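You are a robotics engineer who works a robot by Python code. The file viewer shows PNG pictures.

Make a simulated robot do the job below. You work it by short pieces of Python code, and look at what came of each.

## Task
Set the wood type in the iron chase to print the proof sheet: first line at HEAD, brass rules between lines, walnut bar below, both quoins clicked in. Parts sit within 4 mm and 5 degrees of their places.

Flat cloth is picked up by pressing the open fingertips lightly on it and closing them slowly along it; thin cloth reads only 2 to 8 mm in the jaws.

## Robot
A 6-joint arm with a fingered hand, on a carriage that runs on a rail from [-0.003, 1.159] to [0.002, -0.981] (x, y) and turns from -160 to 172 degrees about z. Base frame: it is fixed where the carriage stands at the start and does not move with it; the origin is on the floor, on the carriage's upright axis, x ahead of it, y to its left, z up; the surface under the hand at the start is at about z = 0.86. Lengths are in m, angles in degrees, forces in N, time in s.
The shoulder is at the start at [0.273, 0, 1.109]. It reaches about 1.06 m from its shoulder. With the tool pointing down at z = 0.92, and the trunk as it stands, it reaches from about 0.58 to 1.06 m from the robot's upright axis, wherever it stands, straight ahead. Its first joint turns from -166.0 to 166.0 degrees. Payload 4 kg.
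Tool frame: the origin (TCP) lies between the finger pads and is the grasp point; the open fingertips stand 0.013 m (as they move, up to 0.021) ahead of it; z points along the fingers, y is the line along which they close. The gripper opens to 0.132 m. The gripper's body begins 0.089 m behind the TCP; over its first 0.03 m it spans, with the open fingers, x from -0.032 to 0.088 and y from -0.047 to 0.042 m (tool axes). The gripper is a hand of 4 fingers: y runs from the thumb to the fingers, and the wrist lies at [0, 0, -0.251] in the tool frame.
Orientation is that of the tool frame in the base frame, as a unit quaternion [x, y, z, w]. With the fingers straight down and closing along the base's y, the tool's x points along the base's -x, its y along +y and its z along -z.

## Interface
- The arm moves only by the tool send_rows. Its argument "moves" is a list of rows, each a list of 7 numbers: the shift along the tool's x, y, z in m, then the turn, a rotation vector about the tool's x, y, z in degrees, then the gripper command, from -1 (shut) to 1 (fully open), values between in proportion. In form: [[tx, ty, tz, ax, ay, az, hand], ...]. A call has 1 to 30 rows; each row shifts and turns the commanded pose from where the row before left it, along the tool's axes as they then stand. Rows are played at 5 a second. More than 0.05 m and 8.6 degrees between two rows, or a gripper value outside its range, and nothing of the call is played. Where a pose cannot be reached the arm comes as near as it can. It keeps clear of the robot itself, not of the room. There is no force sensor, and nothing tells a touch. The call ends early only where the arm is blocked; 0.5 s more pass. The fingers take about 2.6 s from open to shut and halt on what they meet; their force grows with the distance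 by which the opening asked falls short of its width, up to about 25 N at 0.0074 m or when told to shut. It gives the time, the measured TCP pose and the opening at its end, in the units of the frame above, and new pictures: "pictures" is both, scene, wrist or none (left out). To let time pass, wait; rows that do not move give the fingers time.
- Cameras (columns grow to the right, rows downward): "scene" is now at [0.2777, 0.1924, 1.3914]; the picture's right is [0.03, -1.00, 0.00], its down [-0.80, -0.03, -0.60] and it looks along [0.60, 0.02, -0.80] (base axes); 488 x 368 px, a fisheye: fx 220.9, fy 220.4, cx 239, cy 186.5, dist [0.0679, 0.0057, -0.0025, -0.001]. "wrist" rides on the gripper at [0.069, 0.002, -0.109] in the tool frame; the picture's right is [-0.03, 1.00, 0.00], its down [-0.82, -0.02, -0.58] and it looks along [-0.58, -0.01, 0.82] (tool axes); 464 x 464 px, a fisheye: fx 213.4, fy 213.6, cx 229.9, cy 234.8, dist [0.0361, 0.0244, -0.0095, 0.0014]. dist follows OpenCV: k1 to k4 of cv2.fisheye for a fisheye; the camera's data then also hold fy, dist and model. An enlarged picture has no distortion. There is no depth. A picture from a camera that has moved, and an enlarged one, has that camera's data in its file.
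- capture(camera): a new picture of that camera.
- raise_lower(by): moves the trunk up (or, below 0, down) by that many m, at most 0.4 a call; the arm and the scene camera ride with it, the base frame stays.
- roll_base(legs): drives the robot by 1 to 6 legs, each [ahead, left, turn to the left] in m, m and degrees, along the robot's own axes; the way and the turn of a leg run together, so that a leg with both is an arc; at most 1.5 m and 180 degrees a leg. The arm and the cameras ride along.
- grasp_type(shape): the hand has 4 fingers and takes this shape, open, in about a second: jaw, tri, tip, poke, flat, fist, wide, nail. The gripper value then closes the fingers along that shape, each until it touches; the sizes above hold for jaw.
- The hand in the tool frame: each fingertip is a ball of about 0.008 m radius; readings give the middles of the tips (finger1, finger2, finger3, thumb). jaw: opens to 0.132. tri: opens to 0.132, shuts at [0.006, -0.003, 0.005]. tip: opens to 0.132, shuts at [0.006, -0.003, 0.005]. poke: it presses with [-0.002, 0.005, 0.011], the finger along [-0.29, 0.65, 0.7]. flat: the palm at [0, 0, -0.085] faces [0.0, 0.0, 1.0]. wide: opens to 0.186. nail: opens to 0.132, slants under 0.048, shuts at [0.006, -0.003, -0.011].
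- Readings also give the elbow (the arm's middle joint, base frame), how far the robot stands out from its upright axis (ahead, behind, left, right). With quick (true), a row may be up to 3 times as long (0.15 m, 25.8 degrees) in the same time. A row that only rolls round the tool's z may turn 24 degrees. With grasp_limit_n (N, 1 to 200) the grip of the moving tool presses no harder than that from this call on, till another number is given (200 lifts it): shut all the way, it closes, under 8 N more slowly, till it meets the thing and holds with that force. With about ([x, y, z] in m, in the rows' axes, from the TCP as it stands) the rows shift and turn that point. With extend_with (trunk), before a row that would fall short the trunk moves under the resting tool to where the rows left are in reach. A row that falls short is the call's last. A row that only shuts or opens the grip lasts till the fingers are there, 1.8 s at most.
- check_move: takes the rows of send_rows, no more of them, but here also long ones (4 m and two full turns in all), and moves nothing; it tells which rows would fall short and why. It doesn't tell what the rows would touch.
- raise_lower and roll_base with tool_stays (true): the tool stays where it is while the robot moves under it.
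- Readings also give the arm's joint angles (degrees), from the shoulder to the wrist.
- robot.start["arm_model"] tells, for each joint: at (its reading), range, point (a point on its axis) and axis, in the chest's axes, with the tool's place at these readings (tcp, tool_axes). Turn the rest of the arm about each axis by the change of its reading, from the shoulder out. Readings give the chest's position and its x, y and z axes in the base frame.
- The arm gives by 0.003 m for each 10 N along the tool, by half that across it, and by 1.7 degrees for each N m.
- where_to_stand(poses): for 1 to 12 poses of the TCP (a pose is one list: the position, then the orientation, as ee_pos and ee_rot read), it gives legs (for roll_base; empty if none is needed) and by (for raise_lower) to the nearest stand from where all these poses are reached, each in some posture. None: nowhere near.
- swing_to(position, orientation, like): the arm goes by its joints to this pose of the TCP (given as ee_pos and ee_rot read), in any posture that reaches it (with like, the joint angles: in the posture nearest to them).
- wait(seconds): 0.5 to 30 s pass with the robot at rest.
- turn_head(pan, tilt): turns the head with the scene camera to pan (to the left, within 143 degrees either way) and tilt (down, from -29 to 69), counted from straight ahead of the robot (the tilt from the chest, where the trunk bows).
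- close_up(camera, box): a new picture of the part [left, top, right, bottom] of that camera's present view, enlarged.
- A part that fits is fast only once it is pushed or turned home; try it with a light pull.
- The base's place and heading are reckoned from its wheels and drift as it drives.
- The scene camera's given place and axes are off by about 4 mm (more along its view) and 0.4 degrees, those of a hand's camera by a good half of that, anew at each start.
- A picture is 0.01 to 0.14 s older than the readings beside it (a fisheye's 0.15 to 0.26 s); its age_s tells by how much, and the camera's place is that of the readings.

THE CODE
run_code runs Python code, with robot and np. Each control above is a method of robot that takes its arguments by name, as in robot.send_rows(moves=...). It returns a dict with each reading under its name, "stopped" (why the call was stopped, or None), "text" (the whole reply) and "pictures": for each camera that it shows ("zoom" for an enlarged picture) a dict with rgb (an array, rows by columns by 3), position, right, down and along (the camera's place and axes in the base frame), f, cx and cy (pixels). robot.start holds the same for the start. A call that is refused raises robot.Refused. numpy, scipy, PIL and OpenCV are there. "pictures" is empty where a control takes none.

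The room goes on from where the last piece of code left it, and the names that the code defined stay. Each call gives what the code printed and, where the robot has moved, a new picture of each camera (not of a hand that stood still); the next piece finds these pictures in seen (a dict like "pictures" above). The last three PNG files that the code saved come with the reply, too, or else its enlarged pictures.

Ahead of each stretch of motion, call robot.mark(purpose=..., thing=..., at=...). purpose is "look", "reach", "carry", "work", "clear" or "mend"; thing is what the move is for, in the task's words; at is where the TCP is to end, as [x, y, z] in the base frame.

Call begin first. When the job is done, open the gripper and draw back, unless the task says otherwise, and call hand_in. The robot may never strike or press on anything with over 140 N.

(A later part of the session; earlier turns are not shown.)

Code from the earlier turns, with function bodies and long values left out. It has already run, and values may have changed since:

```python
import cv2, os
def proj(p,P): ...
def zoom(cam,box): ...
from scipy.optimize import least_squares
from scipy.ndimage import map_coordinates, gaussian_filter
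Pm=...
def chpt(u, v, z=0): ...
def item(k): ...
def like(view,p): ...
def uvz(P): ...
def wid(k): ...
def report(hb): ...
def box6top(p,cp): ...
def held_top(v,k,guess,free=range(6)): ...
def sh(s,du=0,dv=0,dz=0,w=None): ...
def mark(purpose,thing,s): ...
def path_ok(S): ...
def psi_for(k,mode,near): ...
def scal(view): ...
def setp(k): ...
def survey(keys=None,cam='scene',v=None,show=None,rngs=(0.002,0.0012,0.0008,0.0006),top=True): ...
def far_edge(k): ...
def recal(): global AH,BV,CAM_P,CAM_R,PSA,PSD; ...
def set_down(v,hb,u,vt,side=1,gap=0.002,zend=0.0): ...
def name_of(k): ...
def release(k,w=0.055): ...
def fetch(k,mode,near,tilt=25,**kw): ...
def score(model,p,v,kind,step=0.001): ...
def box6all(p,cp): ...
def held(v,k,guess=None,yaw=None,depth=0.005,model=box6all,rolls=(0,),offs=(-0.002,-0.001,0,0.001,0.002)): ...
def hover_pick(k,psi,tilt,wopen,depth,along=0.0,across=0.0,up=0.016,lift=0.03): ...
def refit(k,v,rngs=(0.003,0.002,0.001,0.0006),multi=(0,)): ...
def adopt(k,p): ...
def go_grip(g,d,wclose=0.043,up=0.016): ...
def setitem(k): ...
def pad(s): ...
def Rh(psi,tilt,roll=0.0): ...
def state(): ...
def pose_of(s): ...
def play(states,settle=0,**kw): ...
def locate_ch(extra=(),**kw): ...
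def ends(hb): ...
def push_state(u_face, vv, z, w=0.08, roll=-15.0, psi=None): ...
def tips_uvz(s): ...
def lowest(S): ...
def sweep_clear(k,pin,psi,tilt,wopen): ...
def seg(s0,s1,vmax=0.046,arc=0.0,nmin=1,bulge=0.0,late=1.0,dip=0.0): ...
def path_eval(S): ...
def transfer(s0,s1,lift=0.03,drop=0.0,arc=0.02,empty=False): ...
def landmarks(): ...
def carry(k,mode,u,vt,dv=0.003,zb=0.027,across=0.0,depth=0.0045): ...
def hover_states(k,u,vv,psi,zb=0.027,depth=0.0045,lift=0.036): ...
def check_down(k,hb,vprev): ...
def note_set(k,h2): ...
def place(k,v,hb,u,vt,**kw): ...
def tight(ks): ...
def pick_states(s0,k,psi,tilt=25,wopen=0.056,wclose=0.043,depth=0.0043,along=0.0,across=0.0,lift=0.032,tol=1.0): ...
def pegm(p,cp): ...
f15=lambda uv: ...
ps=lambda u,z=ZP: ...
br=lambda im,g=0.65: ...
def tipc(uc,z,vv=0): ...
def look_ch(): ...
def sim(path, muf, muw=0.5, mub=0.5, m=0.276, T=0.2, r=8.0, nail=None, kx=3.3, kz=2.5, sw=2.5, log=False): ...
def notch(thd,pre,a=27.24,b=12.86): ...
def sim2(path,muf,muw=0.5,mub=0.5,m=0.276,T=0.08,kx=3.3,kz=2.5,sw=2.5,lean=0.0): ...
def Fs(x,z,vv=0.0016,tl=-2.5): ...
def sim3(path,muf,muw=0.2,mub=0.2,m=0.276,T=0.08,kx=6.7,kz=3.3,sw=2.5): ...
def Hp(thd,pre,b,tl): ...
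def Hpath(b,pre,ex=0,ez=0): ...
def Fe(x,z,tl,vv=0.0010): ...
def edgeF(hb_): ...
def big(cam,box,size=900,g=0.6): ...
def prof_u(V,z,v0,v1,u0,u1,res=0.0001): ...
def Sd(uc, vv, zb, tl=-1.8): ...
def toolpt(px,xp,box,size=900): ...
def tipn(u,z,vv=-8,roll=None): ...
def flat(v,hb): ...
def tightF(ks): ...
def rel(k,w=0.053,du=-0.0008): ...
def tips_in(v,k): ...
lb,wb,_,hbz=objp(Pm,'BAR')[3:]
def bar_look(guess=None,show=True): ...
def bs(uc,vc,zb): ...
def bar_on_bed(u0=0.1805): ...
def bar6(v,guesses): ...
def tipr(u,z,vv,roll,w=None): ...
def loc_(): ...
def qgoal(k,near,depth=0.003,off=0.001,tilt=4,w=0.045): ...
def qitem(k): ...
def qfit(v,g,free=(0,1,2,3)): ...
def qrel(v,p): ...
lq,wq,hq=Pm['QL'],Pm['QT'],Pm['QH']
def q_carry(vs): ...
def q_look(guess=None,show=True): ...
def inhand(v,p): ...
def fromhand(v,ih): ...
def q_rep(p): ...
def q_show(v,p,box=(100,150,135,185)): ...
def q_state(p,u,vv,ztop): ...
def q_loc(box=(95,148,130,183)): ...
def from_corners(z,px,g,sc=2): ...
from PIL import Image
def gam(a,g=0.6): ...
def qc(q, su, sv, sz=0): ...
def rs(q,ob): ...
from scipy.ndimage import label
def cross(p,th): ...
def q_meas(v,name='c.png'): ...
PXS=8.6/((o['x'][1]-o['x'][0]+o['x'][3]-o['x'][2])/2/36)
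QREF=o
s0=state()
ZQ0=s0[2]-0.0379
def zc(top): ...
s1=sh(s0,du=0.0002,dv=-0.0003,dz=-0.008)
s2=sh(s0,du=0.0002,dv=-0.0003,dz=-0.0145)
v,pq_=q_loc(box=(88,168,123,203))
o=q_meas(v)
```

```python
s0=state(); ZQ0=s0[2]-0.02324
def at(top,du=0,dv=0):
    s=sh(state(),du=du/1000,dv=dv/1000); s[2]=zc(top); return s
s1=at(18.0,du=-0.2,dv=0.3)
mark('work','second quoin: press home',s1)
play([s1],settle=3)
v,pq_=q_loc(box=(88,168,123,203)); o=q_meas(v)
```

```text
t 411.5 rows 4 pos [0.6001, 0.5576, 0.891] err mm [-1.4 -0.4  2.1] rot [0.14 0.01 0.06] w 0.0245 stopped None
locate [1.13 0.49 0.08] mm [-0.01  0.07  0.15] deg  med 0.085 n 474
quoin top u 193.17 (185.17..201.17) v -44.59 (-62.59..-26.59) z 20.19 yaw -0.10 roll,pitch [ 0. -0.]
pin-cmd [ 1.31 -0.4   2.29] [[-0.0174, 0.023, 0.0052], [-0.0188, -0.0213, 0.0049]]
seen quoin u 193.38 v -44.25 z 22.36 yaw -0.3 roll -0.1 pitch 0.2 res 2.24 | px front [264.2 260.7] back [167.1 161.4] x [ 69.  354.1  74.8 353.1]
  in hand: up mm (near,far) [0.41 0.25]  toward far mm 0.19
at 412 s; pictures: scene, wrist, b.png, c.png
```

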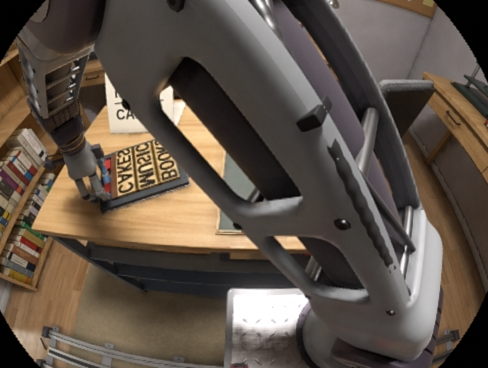

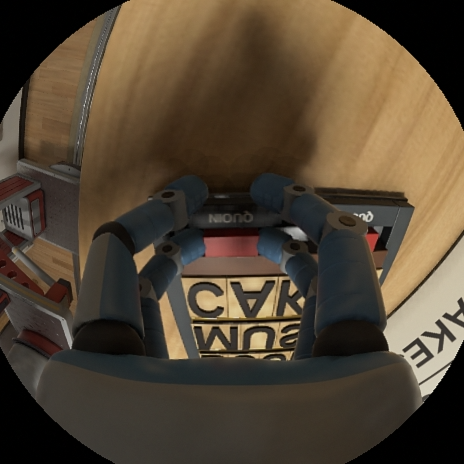

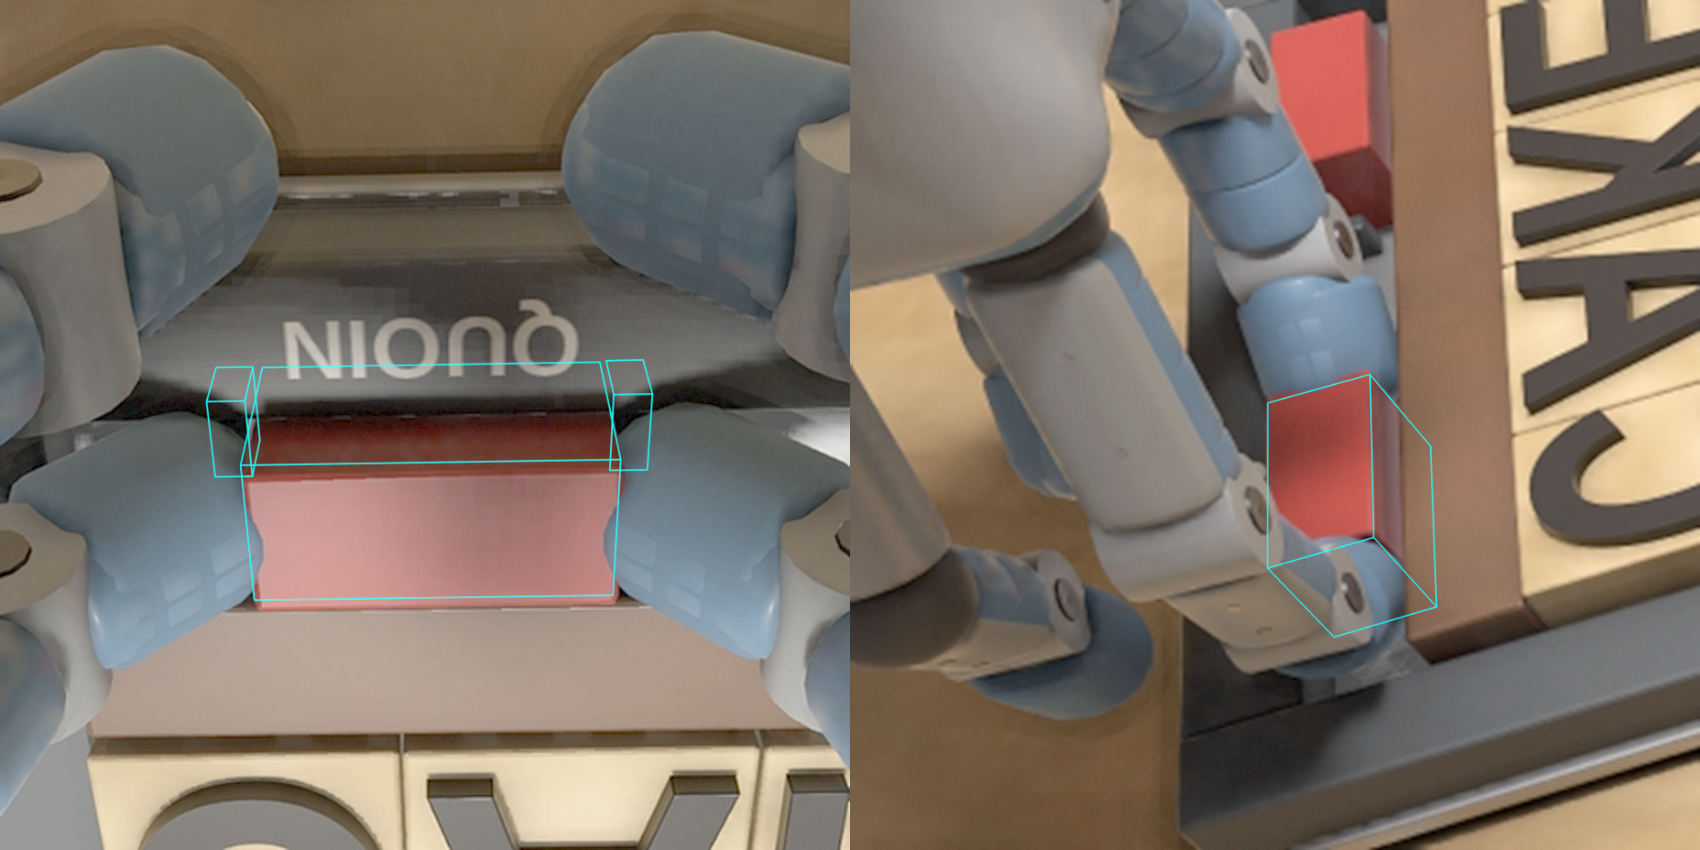

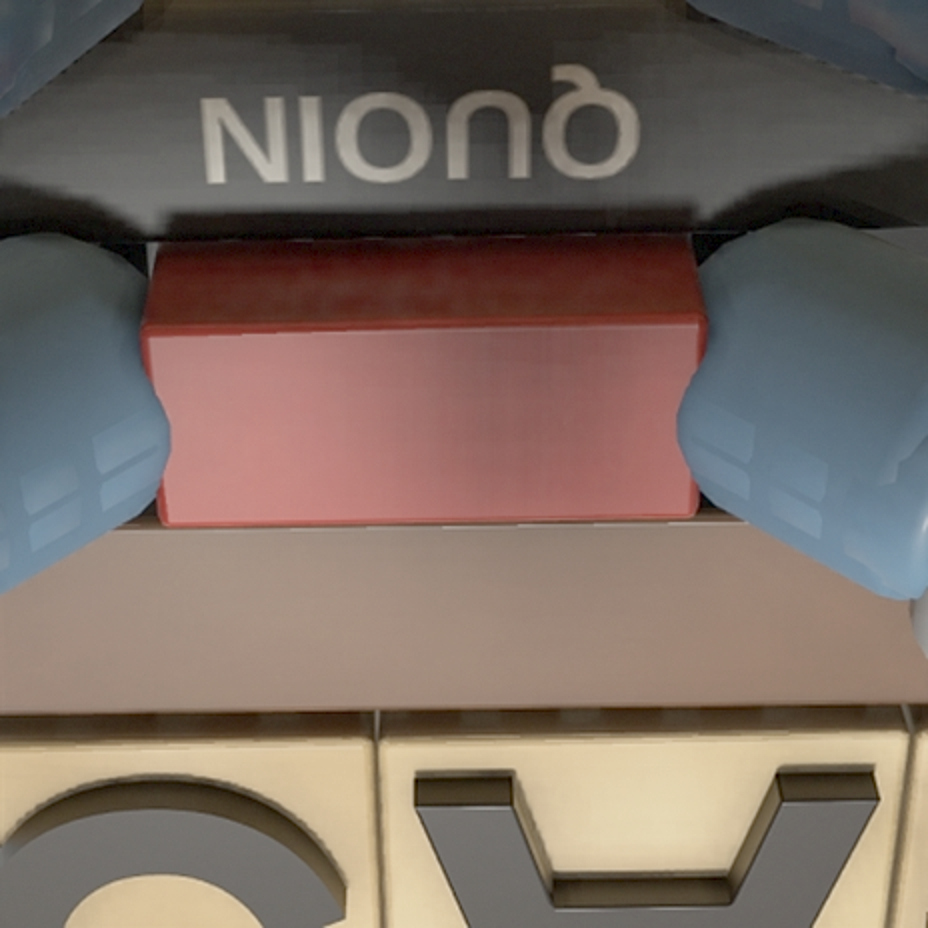

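```python
def s_corner(name='a.png',box=[103,179,113,189]):
    zs=scal([zoom('scene',box)])[0]
    return zs
SC=[s_corner()]
s1=at(13.0)
play([s1],settle=3)
v,pq_=q_loc(box=(88,168,123,203)); o=q_meas(v)
SC.append(s_corner())
Image.fromarray(np.hstack([cv2.resize(gam(z['rgb']),(900,900),interpolation=cv2.INTER_CUBIC) for z in SC])).save('a.png')
```

```text
t 412.6 rows 4 pos [0.6005, 0.5579, 0.8905] err mm [-1.  -0.1  6.6] rot [-0.21 -0.31 -0.04] w 0.0251 stopped None
locate [ 1.33  0.78 -1.05] mm [-0.13 -0.05  0.07] deg  med 0.104 n 496
quoin top u 193.31 (185.31..201.31) v -44.24 (-62.24..-26.24) z 19.77 yaw -0.08 roll,pitch [0.4 0.2]
pin-cmd [ 1.45 -0.05  6.87] [[-0.0182, 0.0219, 0.0047], [-0.0174, -0.023, 0.0052]]
seen quoin u 193.72 v -44.22 z 22.72 yaw -1.0 roll 0.9 pitch 0.4 res 2.72 | px front [266.8 262.8] back [169.6 163.4] x [ 65.7 351.5  72.2 353. ]
  in hand: up mm (near,far) [0.97 0.7 ]  toward far mm -0.08
at 413 s; pictures: scene, wrist, b.png, c.png, a.png
```

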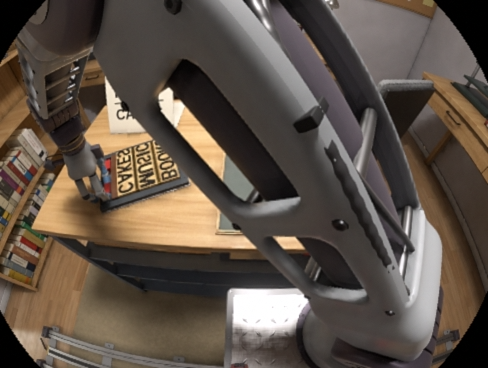

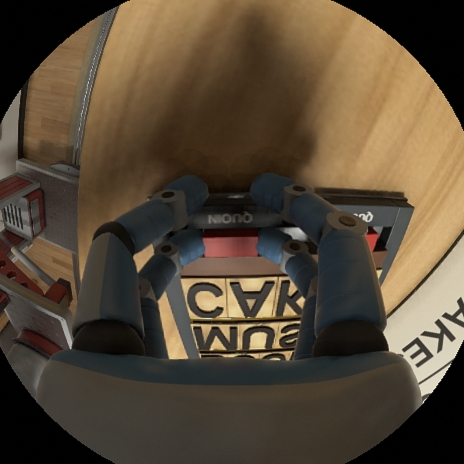

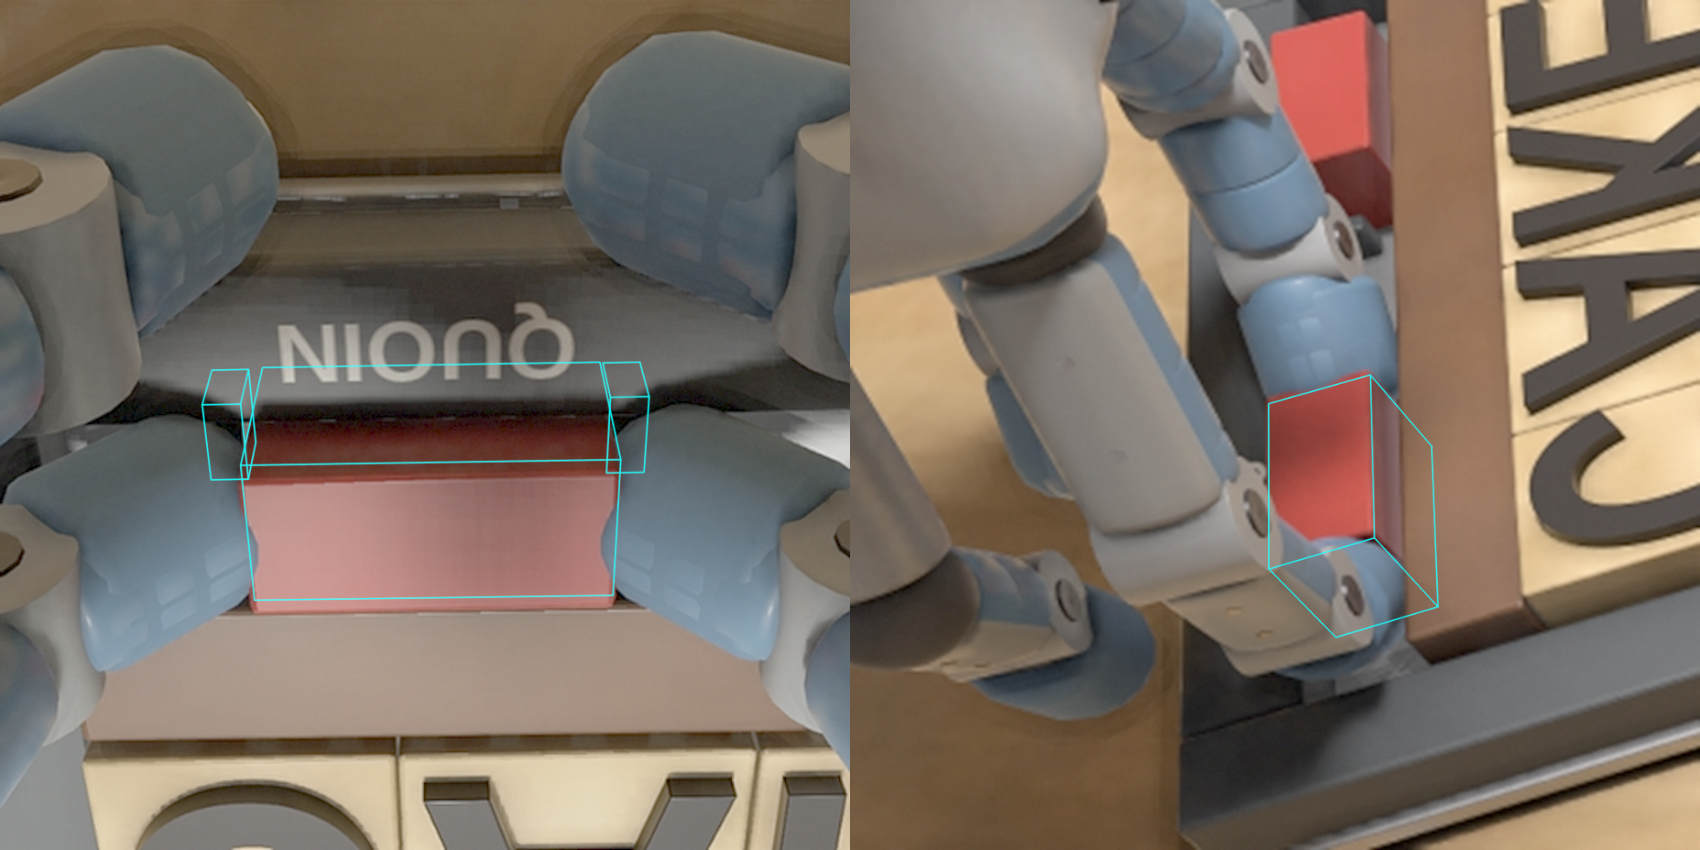

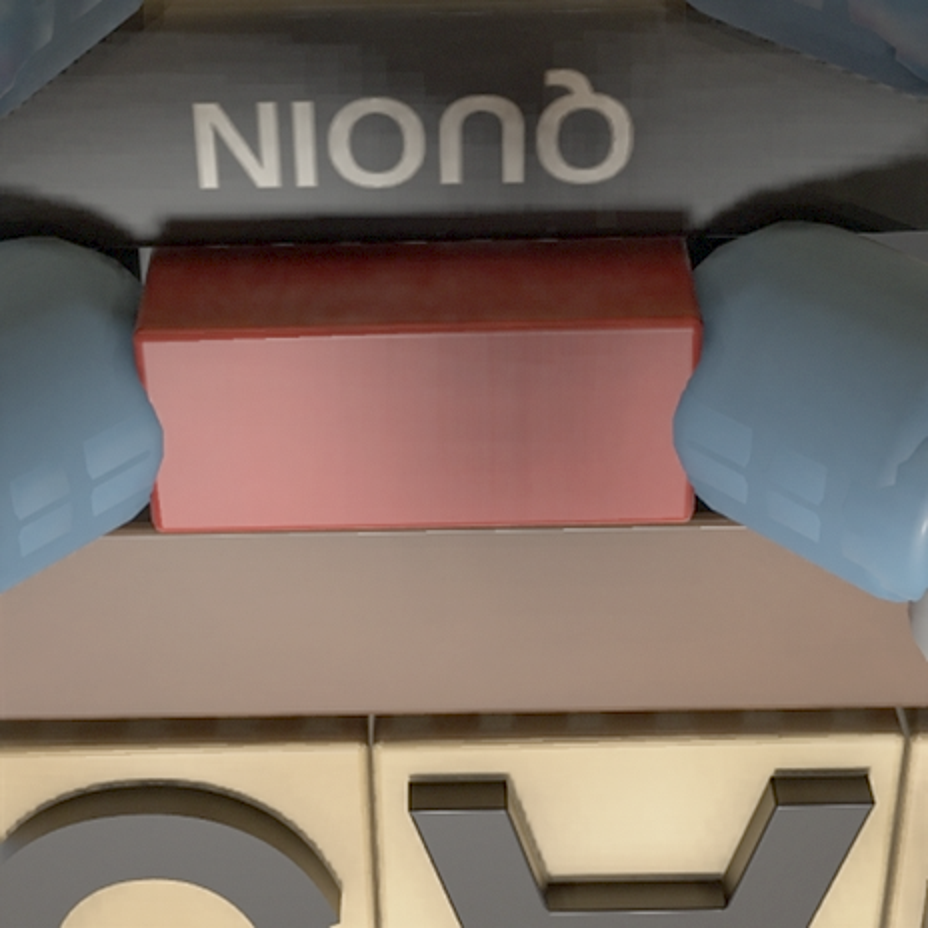

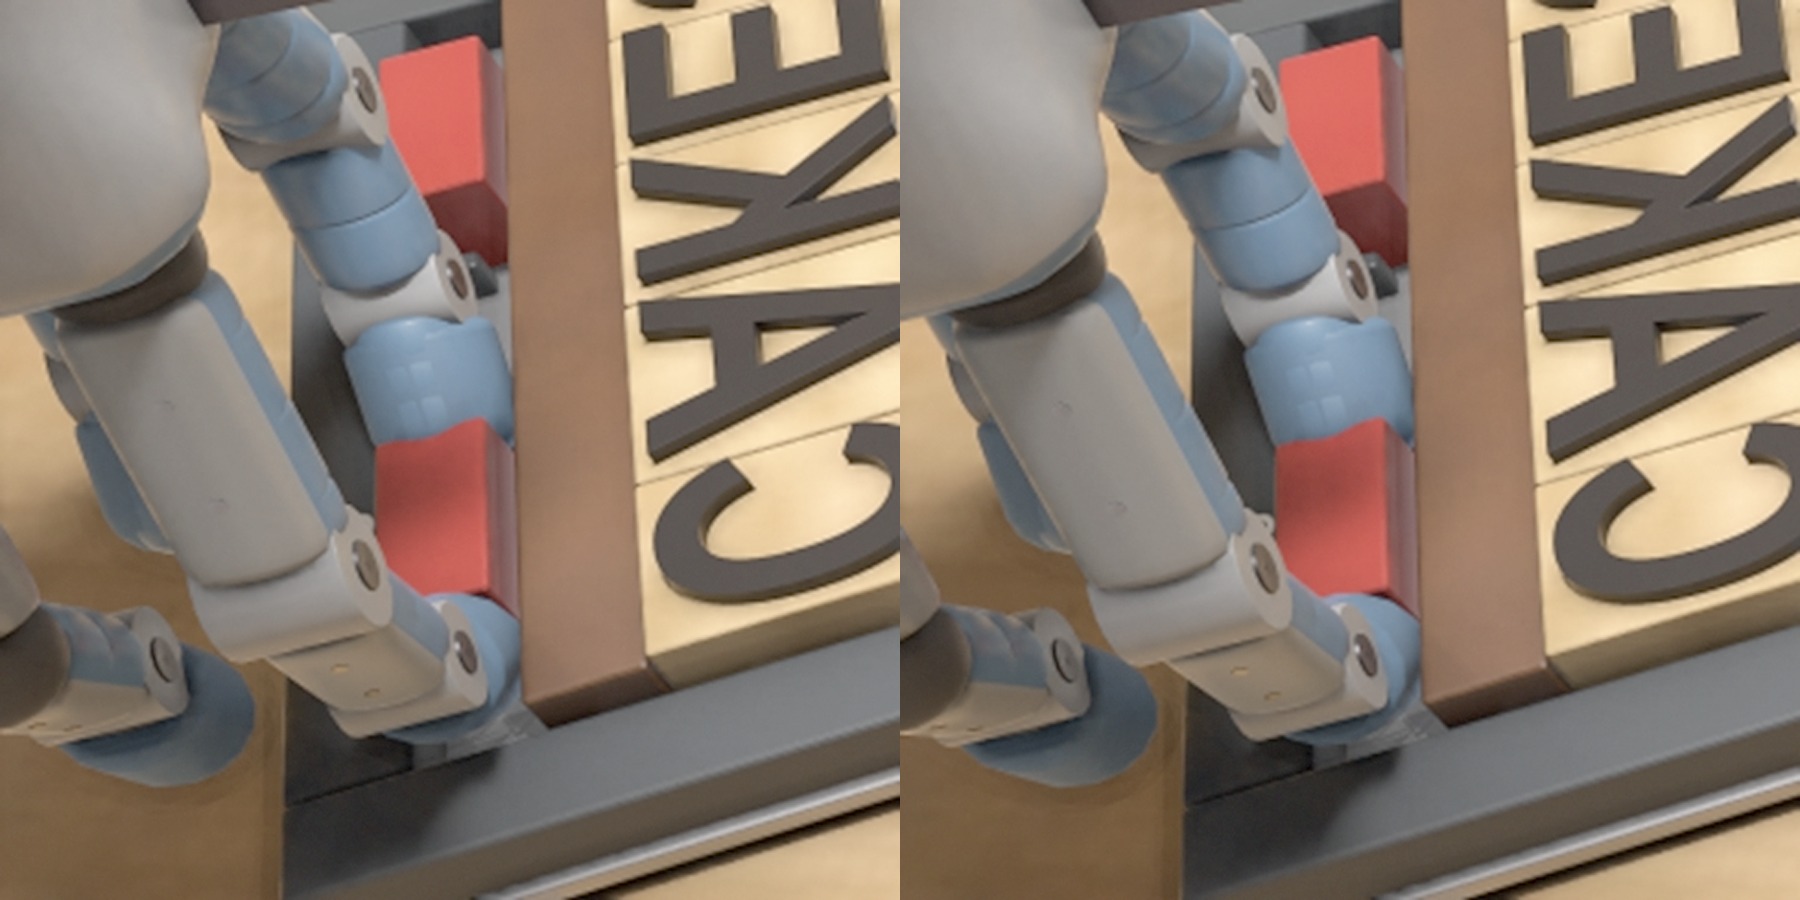

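```python
zs0=scal([zoom('scene',[98,172,122,196])])[0]
Image.fromarray(gam(zs0['rgb'])).resize((1464,1464),Image.BICUBIC).save('b.png')
zq0=like(v,zoom('wrist',[195,210,275,290]))
Image.fromarray(gam(zq0['rgb'])).resize((1392,1392),Image.BICUBIC).save('a.png')
zq1=like(v,zoom('wrist',[330,200,410,280]))
Image.fromarray(gam(zq1['rgb'])).resize((1392,1392),Image.BICUBIC).save('c.png')
print(lb,wb,hbz,hq)
print({k:Pm[k] for k in Pm if len(k)<4 or 'h' in k[:2]})
```

```text
0.16551152578105416 0.01757902816459215 0.017298616443037942 0.0199
{'L': np.float64(0.047642092399285005), 'H': np.float64(0.019788014256275965), 'RL': np.float64(0.1656350763158227), 'RT': np.float64(0.00966853280591631), 'RH': np.float64(0.019649427799840715), 'BL': np.float64(0.16551152578105416), 'BT': np.float64(0.01757902816459215), 'BH': np.float64(0.017298616443037942), 'QL': np.float64(0.03565369820569699), 'QT': np.float64(0.01573535480002904), 'QH': 0.0199, 'cx': np.float64(0.6859965234316372), 'cy': np.float64(0.4757811291181394), 'cW': np.float64(0.16809833223180623), 'cL': np.float64(0.20100824615334506), 'ct': np.float64(0.017484749653078897), 'czt': np.float64(0.8766708775545823), 'czb': np.float64(0.8654649419200284), 'Ax': np.float64(0.723619634517094), 'Ay': np.float64(0.1678429280403709), 'Aa': np.float64(1.8778043025087217), 'wA': np.float64(0.03826604907836477), 'Bx': np.float64(0.7237538120779168), 'By': np.float64(0.08339236375903714), 'Ba': np.float64(-2.2239079427554356), 'wB': np.float64(0.032224266187536627), 'C1x': np.float64(0.7175386253852469), 'C1y': np.float64(0.017444594068965515), 'C1a': np.float64(-0.29577083170405627), 'wC': np.float64(0.03367838297902491), 'K1x': np.float64(0.7237235114030366), 'K1y': np.float64(-0.03542381177498474), 'K1a': np.float64(3.128870649355949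), 'wK': np.float64(0.032638912040290284), 'Ix': np.float64(0.6388044954309785), 'Iy': np.float64(0.10130846912700268), 'Ia': np.float64(0.8578605939780937), 'wI': np.float64(0.019754752972627895), 'Ex': np.float64(0.6488429657637917), 'Ey': np.float64(0.03738565090241324), 'Ea': np.float64(2.3990398709004896), 'wE': np.float64(0.03067829112694608), 'O1x': np.float64(0.6077555324137263), 'O1y': np.float64(0.20214781036554405), 'O1a': np.float64(1.2902933700437877), 'wO': np.float64(0.035243096232709895), 'S1x': np.float64(0.5568599083390219), 'S1y': np.float64(0.12319904763614788), 'S1a': np.float64(0.7110407430001197), 'wS': np.float64(0.02912002310126568), 'C2x': np.float64(0.5629509738685576), 'C2y': np.float64(0.051296138470257054), 'C2a': np.float64(1.3051474146785185), 'Mx': np.float64(0.5710116721512075), 'My': np.float64(-0.014679017213160412), 'Ma': np.float64(3.154569255864223), 'wM': np.float64(0.04581290737861914), 'O2x': np.float64(0.6309786964499554), 'O2y': np.float64(-0.12839233686702922), 'O2a': np.float64(-0.06774795790552814), 'Ux': np.float64(0.5538266357138998), 'Uy': np.float64(-0.1282466497030248), 'Ua': np.float64(0.05965718456861146), 'wU': np.float64(0.036308292945676536), 'S2x': np.float64(0.54519362433006), 'S2y': np.float64(0.2832486824475095), 'S2a': np.float64(-2.7551637023531828), 'S3x': np.float64(0.7056470564902213), 'S3y': np.float64(0.2807482572831991), 'S3a': np.float64(-0.2837188055444419), 'K2x': np.float64(0.7738102141671064), 'K2y': np.float64(0.27769189136991024), 'K2a': np.float64(-0.01132851340093451), 'R1x': np.float64(0.7834412531348447), 'R1y': np.float64(0.1294568217534248), 'R1a': np.float64(1.575156455553888), 'R2x': np.float64(0.8447006187443655), 'R2y': np.float64(0.1316117671057243), 'R2a': np.float64(1.5724231049908248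), 'Q1x': 0.7825, 'Q1y': -0.0285, 'Q1a': np.float64(1.6493361431346414), 'Q2x': 0.7666916666666667, 'Q2y': -0.10866666666666666, 'Q2a': 0.505, 'w0': np.float64(0.00031040434833537396), 'w1': np.float64(8.934749152533135e-05), 'w2': np.float64(0.0037512350890699223), 'w3': np.float64(0.0008796055014161519), 'w4': np.float64(-0.003525617536496437), 'w5': np.float64(-0.0011416679770768772), 's0': np.float64(0.00011230580373290231), 's1': np.float64(-0.0015790767909874585), 's2': np.float64(0.005041216903210339), 's3': np.float64(-0.0018960974764580991), 's4': np.float64(-0.001406603323923398), 's5': np.float64(0.0031134573183686687)}
at 413 s; pictures: b.png, a.png, c.png
```

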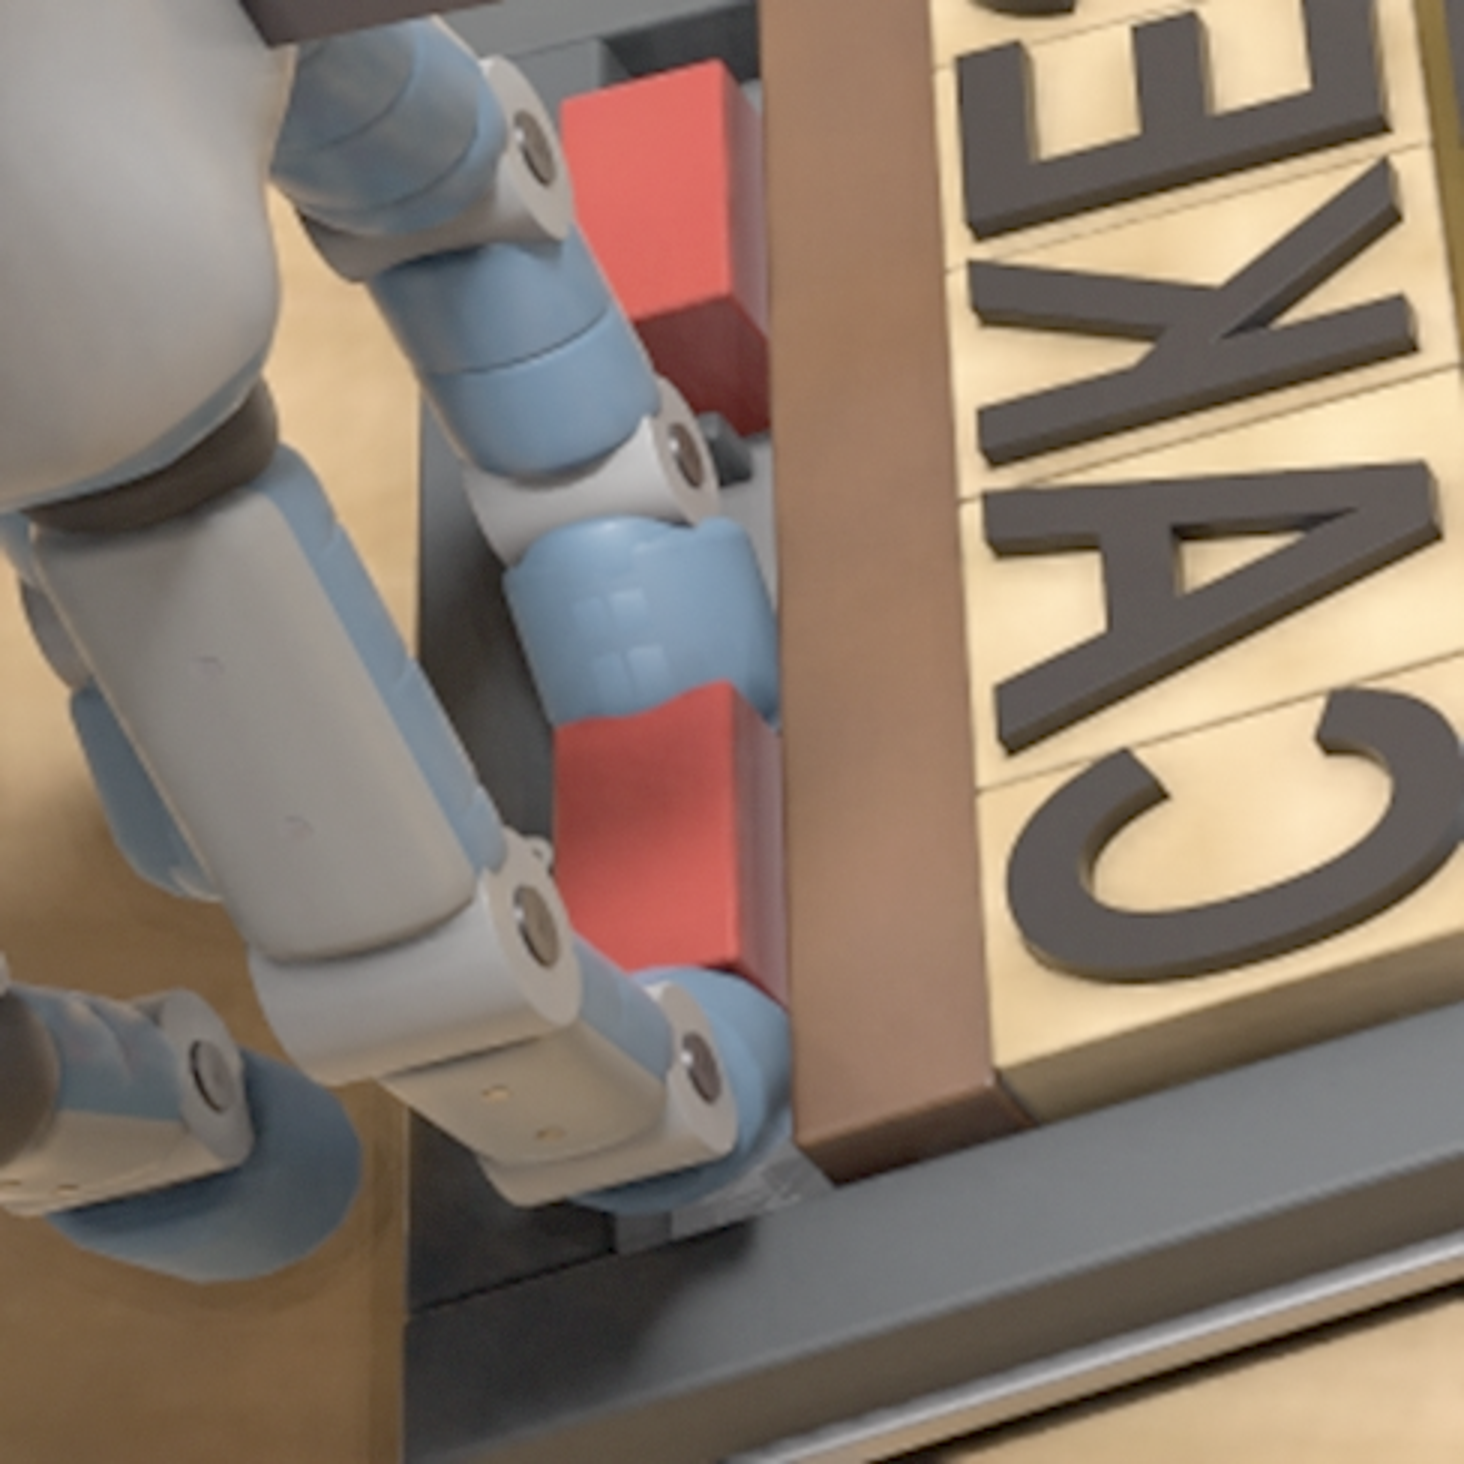

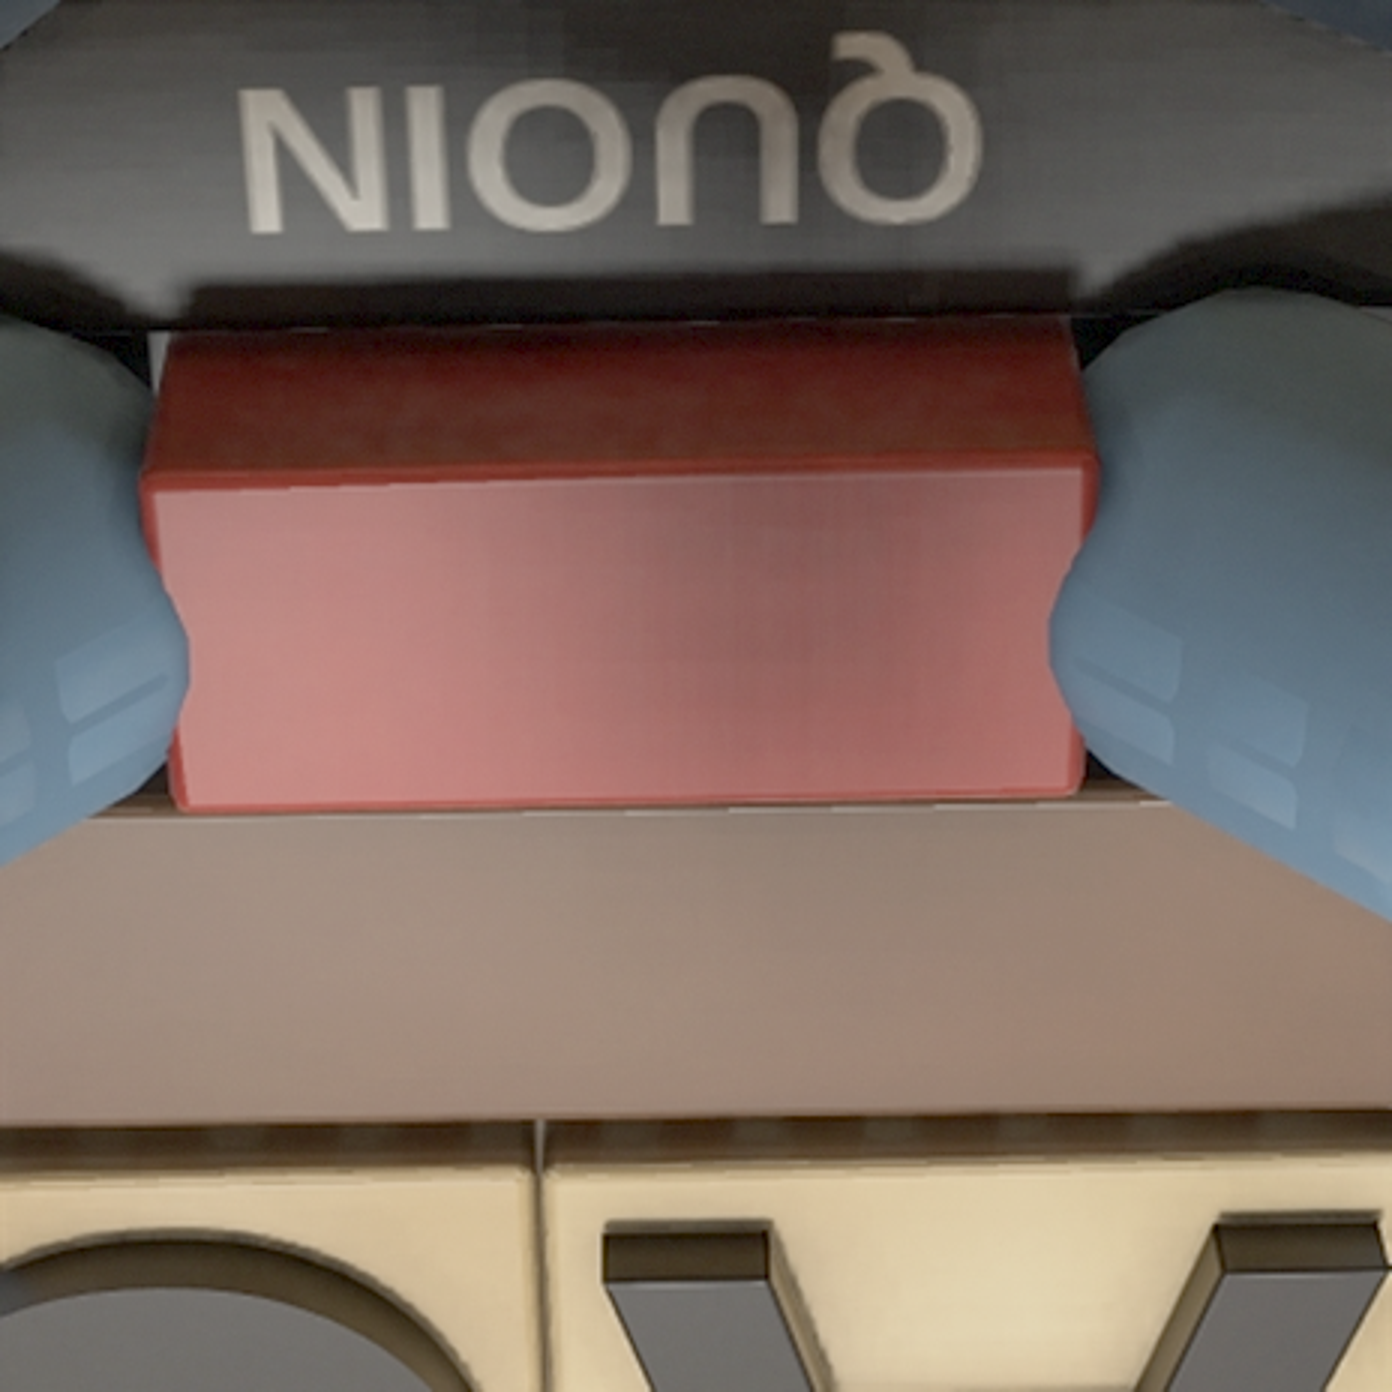

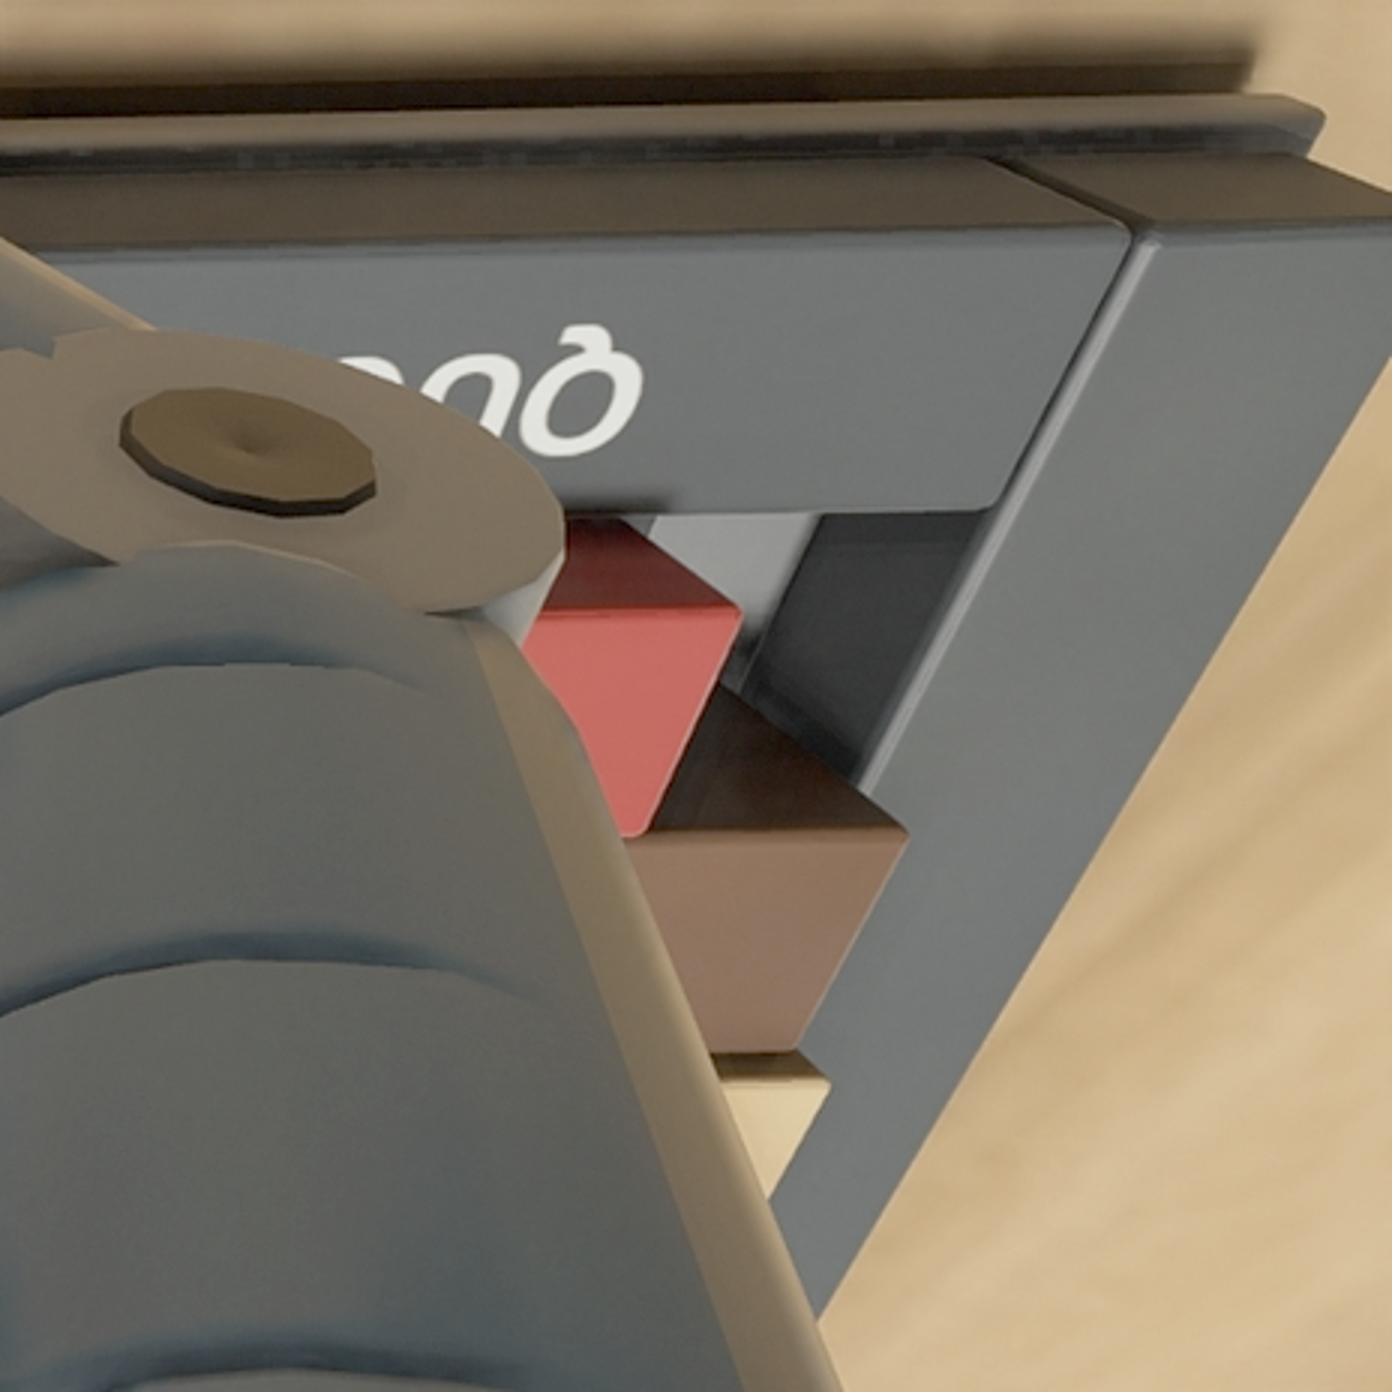

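```python
def tri2(obs):
    f=lambda P:np.concatenate([proj(c,chpt(*(P/1000)))[0]-((np.array(px)+.5)/3-.5) for c,px in obs])
    s=least_squares(f,[190,0,20]); return s.x.round(2), np.abs(s.fun).max().round(1)
print('Q2 far/head',tri2([(zs0,(731,680)),(zq0,(1084,795))]))
print('Q2 far/foot',tri2([(zs0,(554,725)),(zq0,(1099,458))]))
print('Q2 near/head',tri2([(zs0,(736,962)),(zq0,(175,813))]))
print('Q1 far/head',tri2([(zs0,(720,58)),(zq1,(645,837))]))
print('Q1 far/foot',tri2([(zs0,(562,101)),(zq1,(744,606))]))
print('A face',tri2([(zs0,(1001,738)),(zq0,(605,1283))]),tri2([(zs0,(993,686)),(zq0,(771,1280))]),tri2([(zs0,(983,542)),(zq0,(1221,1273))]),tri2([(zs0,(982,494)),(zq0,(1386,1269))]))
print('C/A shoulder',tri2([(zs0,(977,793)),(zq0,(540,1172))]))
zs1=scal([zoom('scene',[98,150,122,174])])[0]
Image.fromarray(gam(zs1['rgb'])).resize((1464,1464),Image.BICUBIC).save('b.png')
```

```text
Q2 far/head (array([184.85, -26.33,  20.98]), np.float64(0.9))
Q2 far/foot (array([200.61, -26.5 ,  21.25]), np.float64(0.4))
Q2 near/head (array([184.88, -62.19,  21.19]), np.float64(1.4))
Q1 far/head (array([184.61,  63.64,  20.53]), np.float64(0.2))
Q1 far/foot (array([200.27,  63.47,  20.15]), np.float64(0.7))
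A face (array([160.46, -45.71,  22.64]), np.float64(0.1)) (array([160.74, -38.68,  22.84]), np.float64(0.7)) (array([160.83, -19.61,  22.92]), np.float64(0.2)) (array([160.72, -12.6 ,  22.69]), np.float64(0.7))
C/A shoulder (array([164.06, -48.46,  19.59]), np.float64(0.9))
at 413 s; pictures: b.png
```

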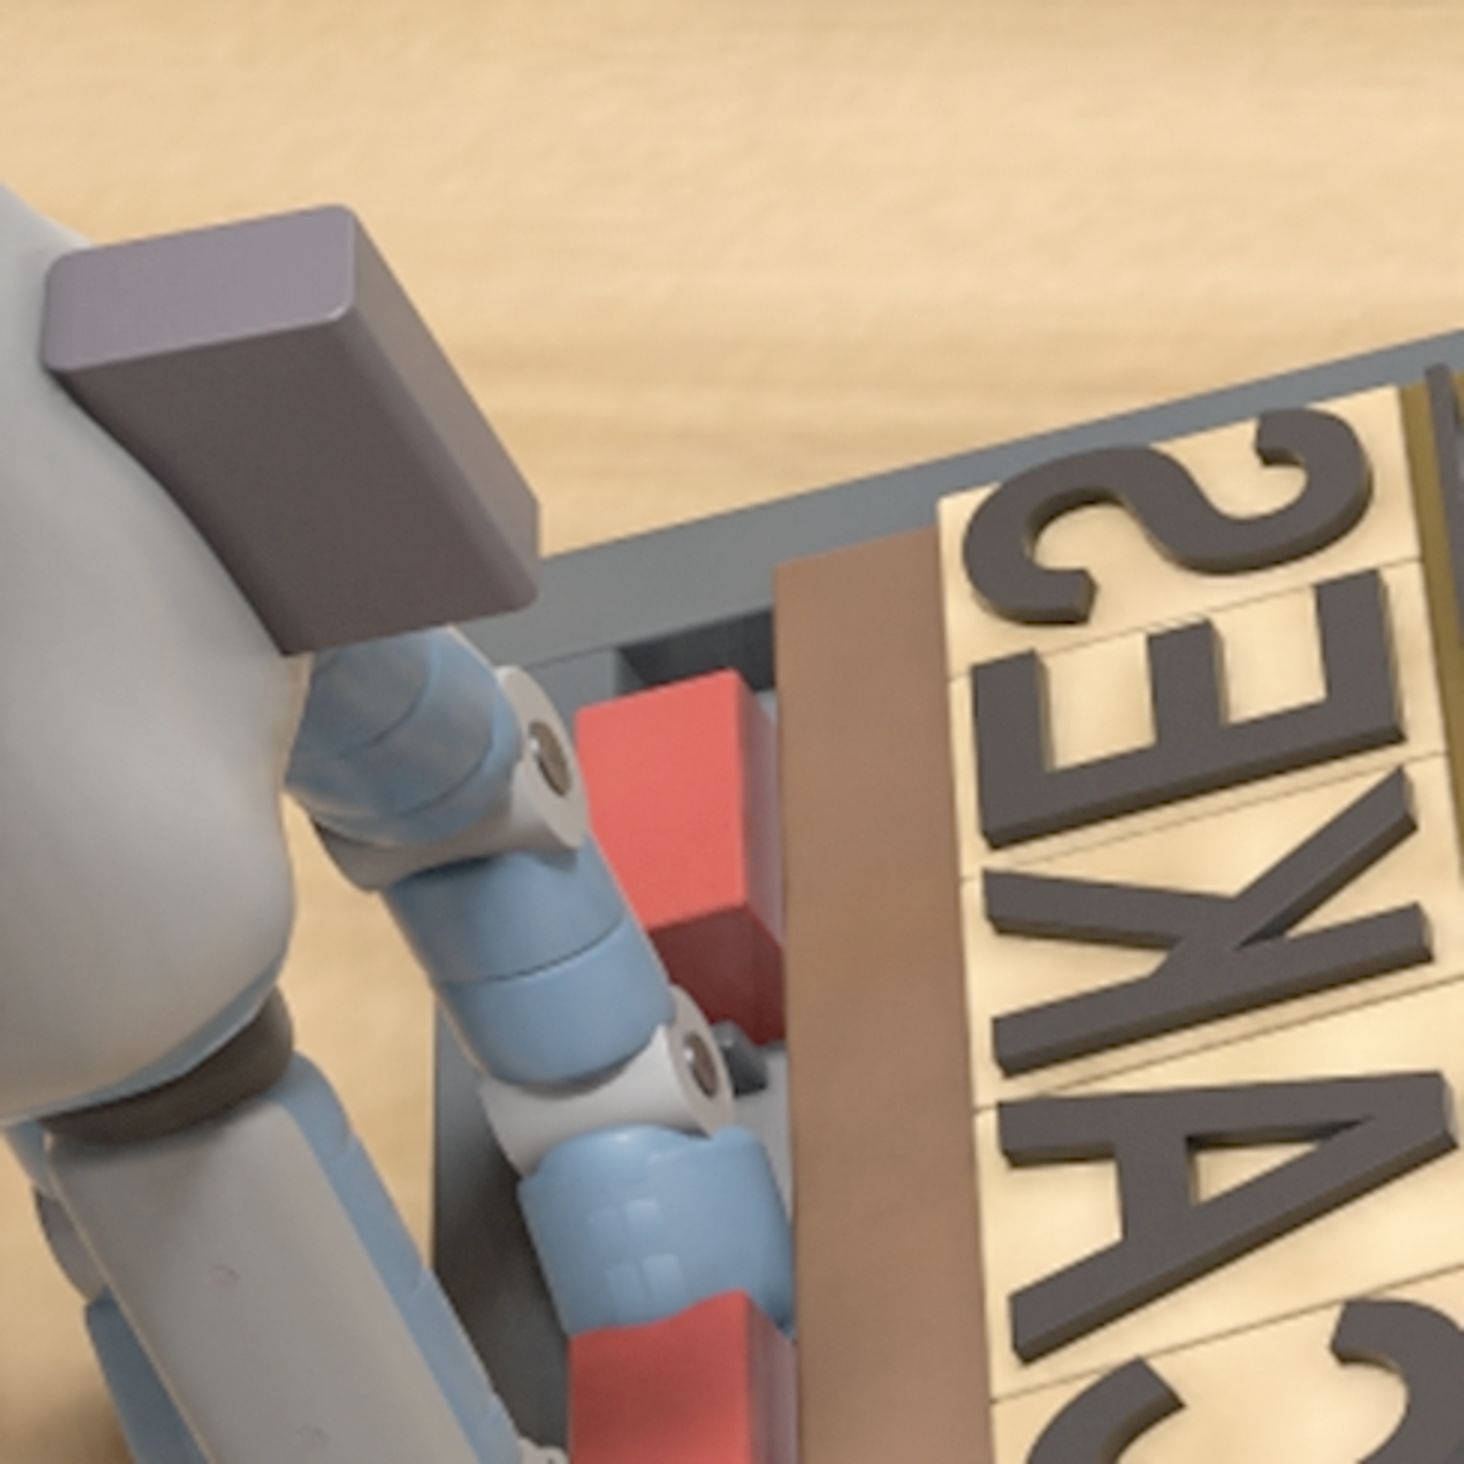

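```python
print('bar far',tri2([(zs1,(776,567)),(zq1,(910,830))]),tri2([(zs1,(937,527)),(zq1,(795,1050))]))
print('S shoulder',tri2([(zs1,(937,496)),(zq1,(831,1083))]))
print('rail inner corner',tri2([(zs1,(614,646)),(zq1,(995,510))]))
print('Q1',tri2([(zs1,(736,668)),(zq1,(645,837))]),tri2([(zs1,(575,712)),(zq1,(744,606))]))
zq2=like(v,zoom('wrist',[140,225,220,305]))
Image.fromarray(gam(zq2['rgb'])).resize((1392,1392),Image.BICUBIC).save('c.png')
```

```text
bar far (array([181.97,  82.96,  16.79]), np.float64(0.1)) (array([165.24,  82.2 ,  17.67]), np.float64(0.8))
S shoulder (array([164.14,  83.61,  19.74]), np.float64(1.1))
rail inner corner (array([201.04,  83.76,  11.22]), np.float64(0.4))
Q1 (array([184.55,  63.71,  20.44]), np.float64(0.1)) (array([200.39,  63.29,  20.31]), np.float64(0.4))
at 413 s; pictures: c.png
```

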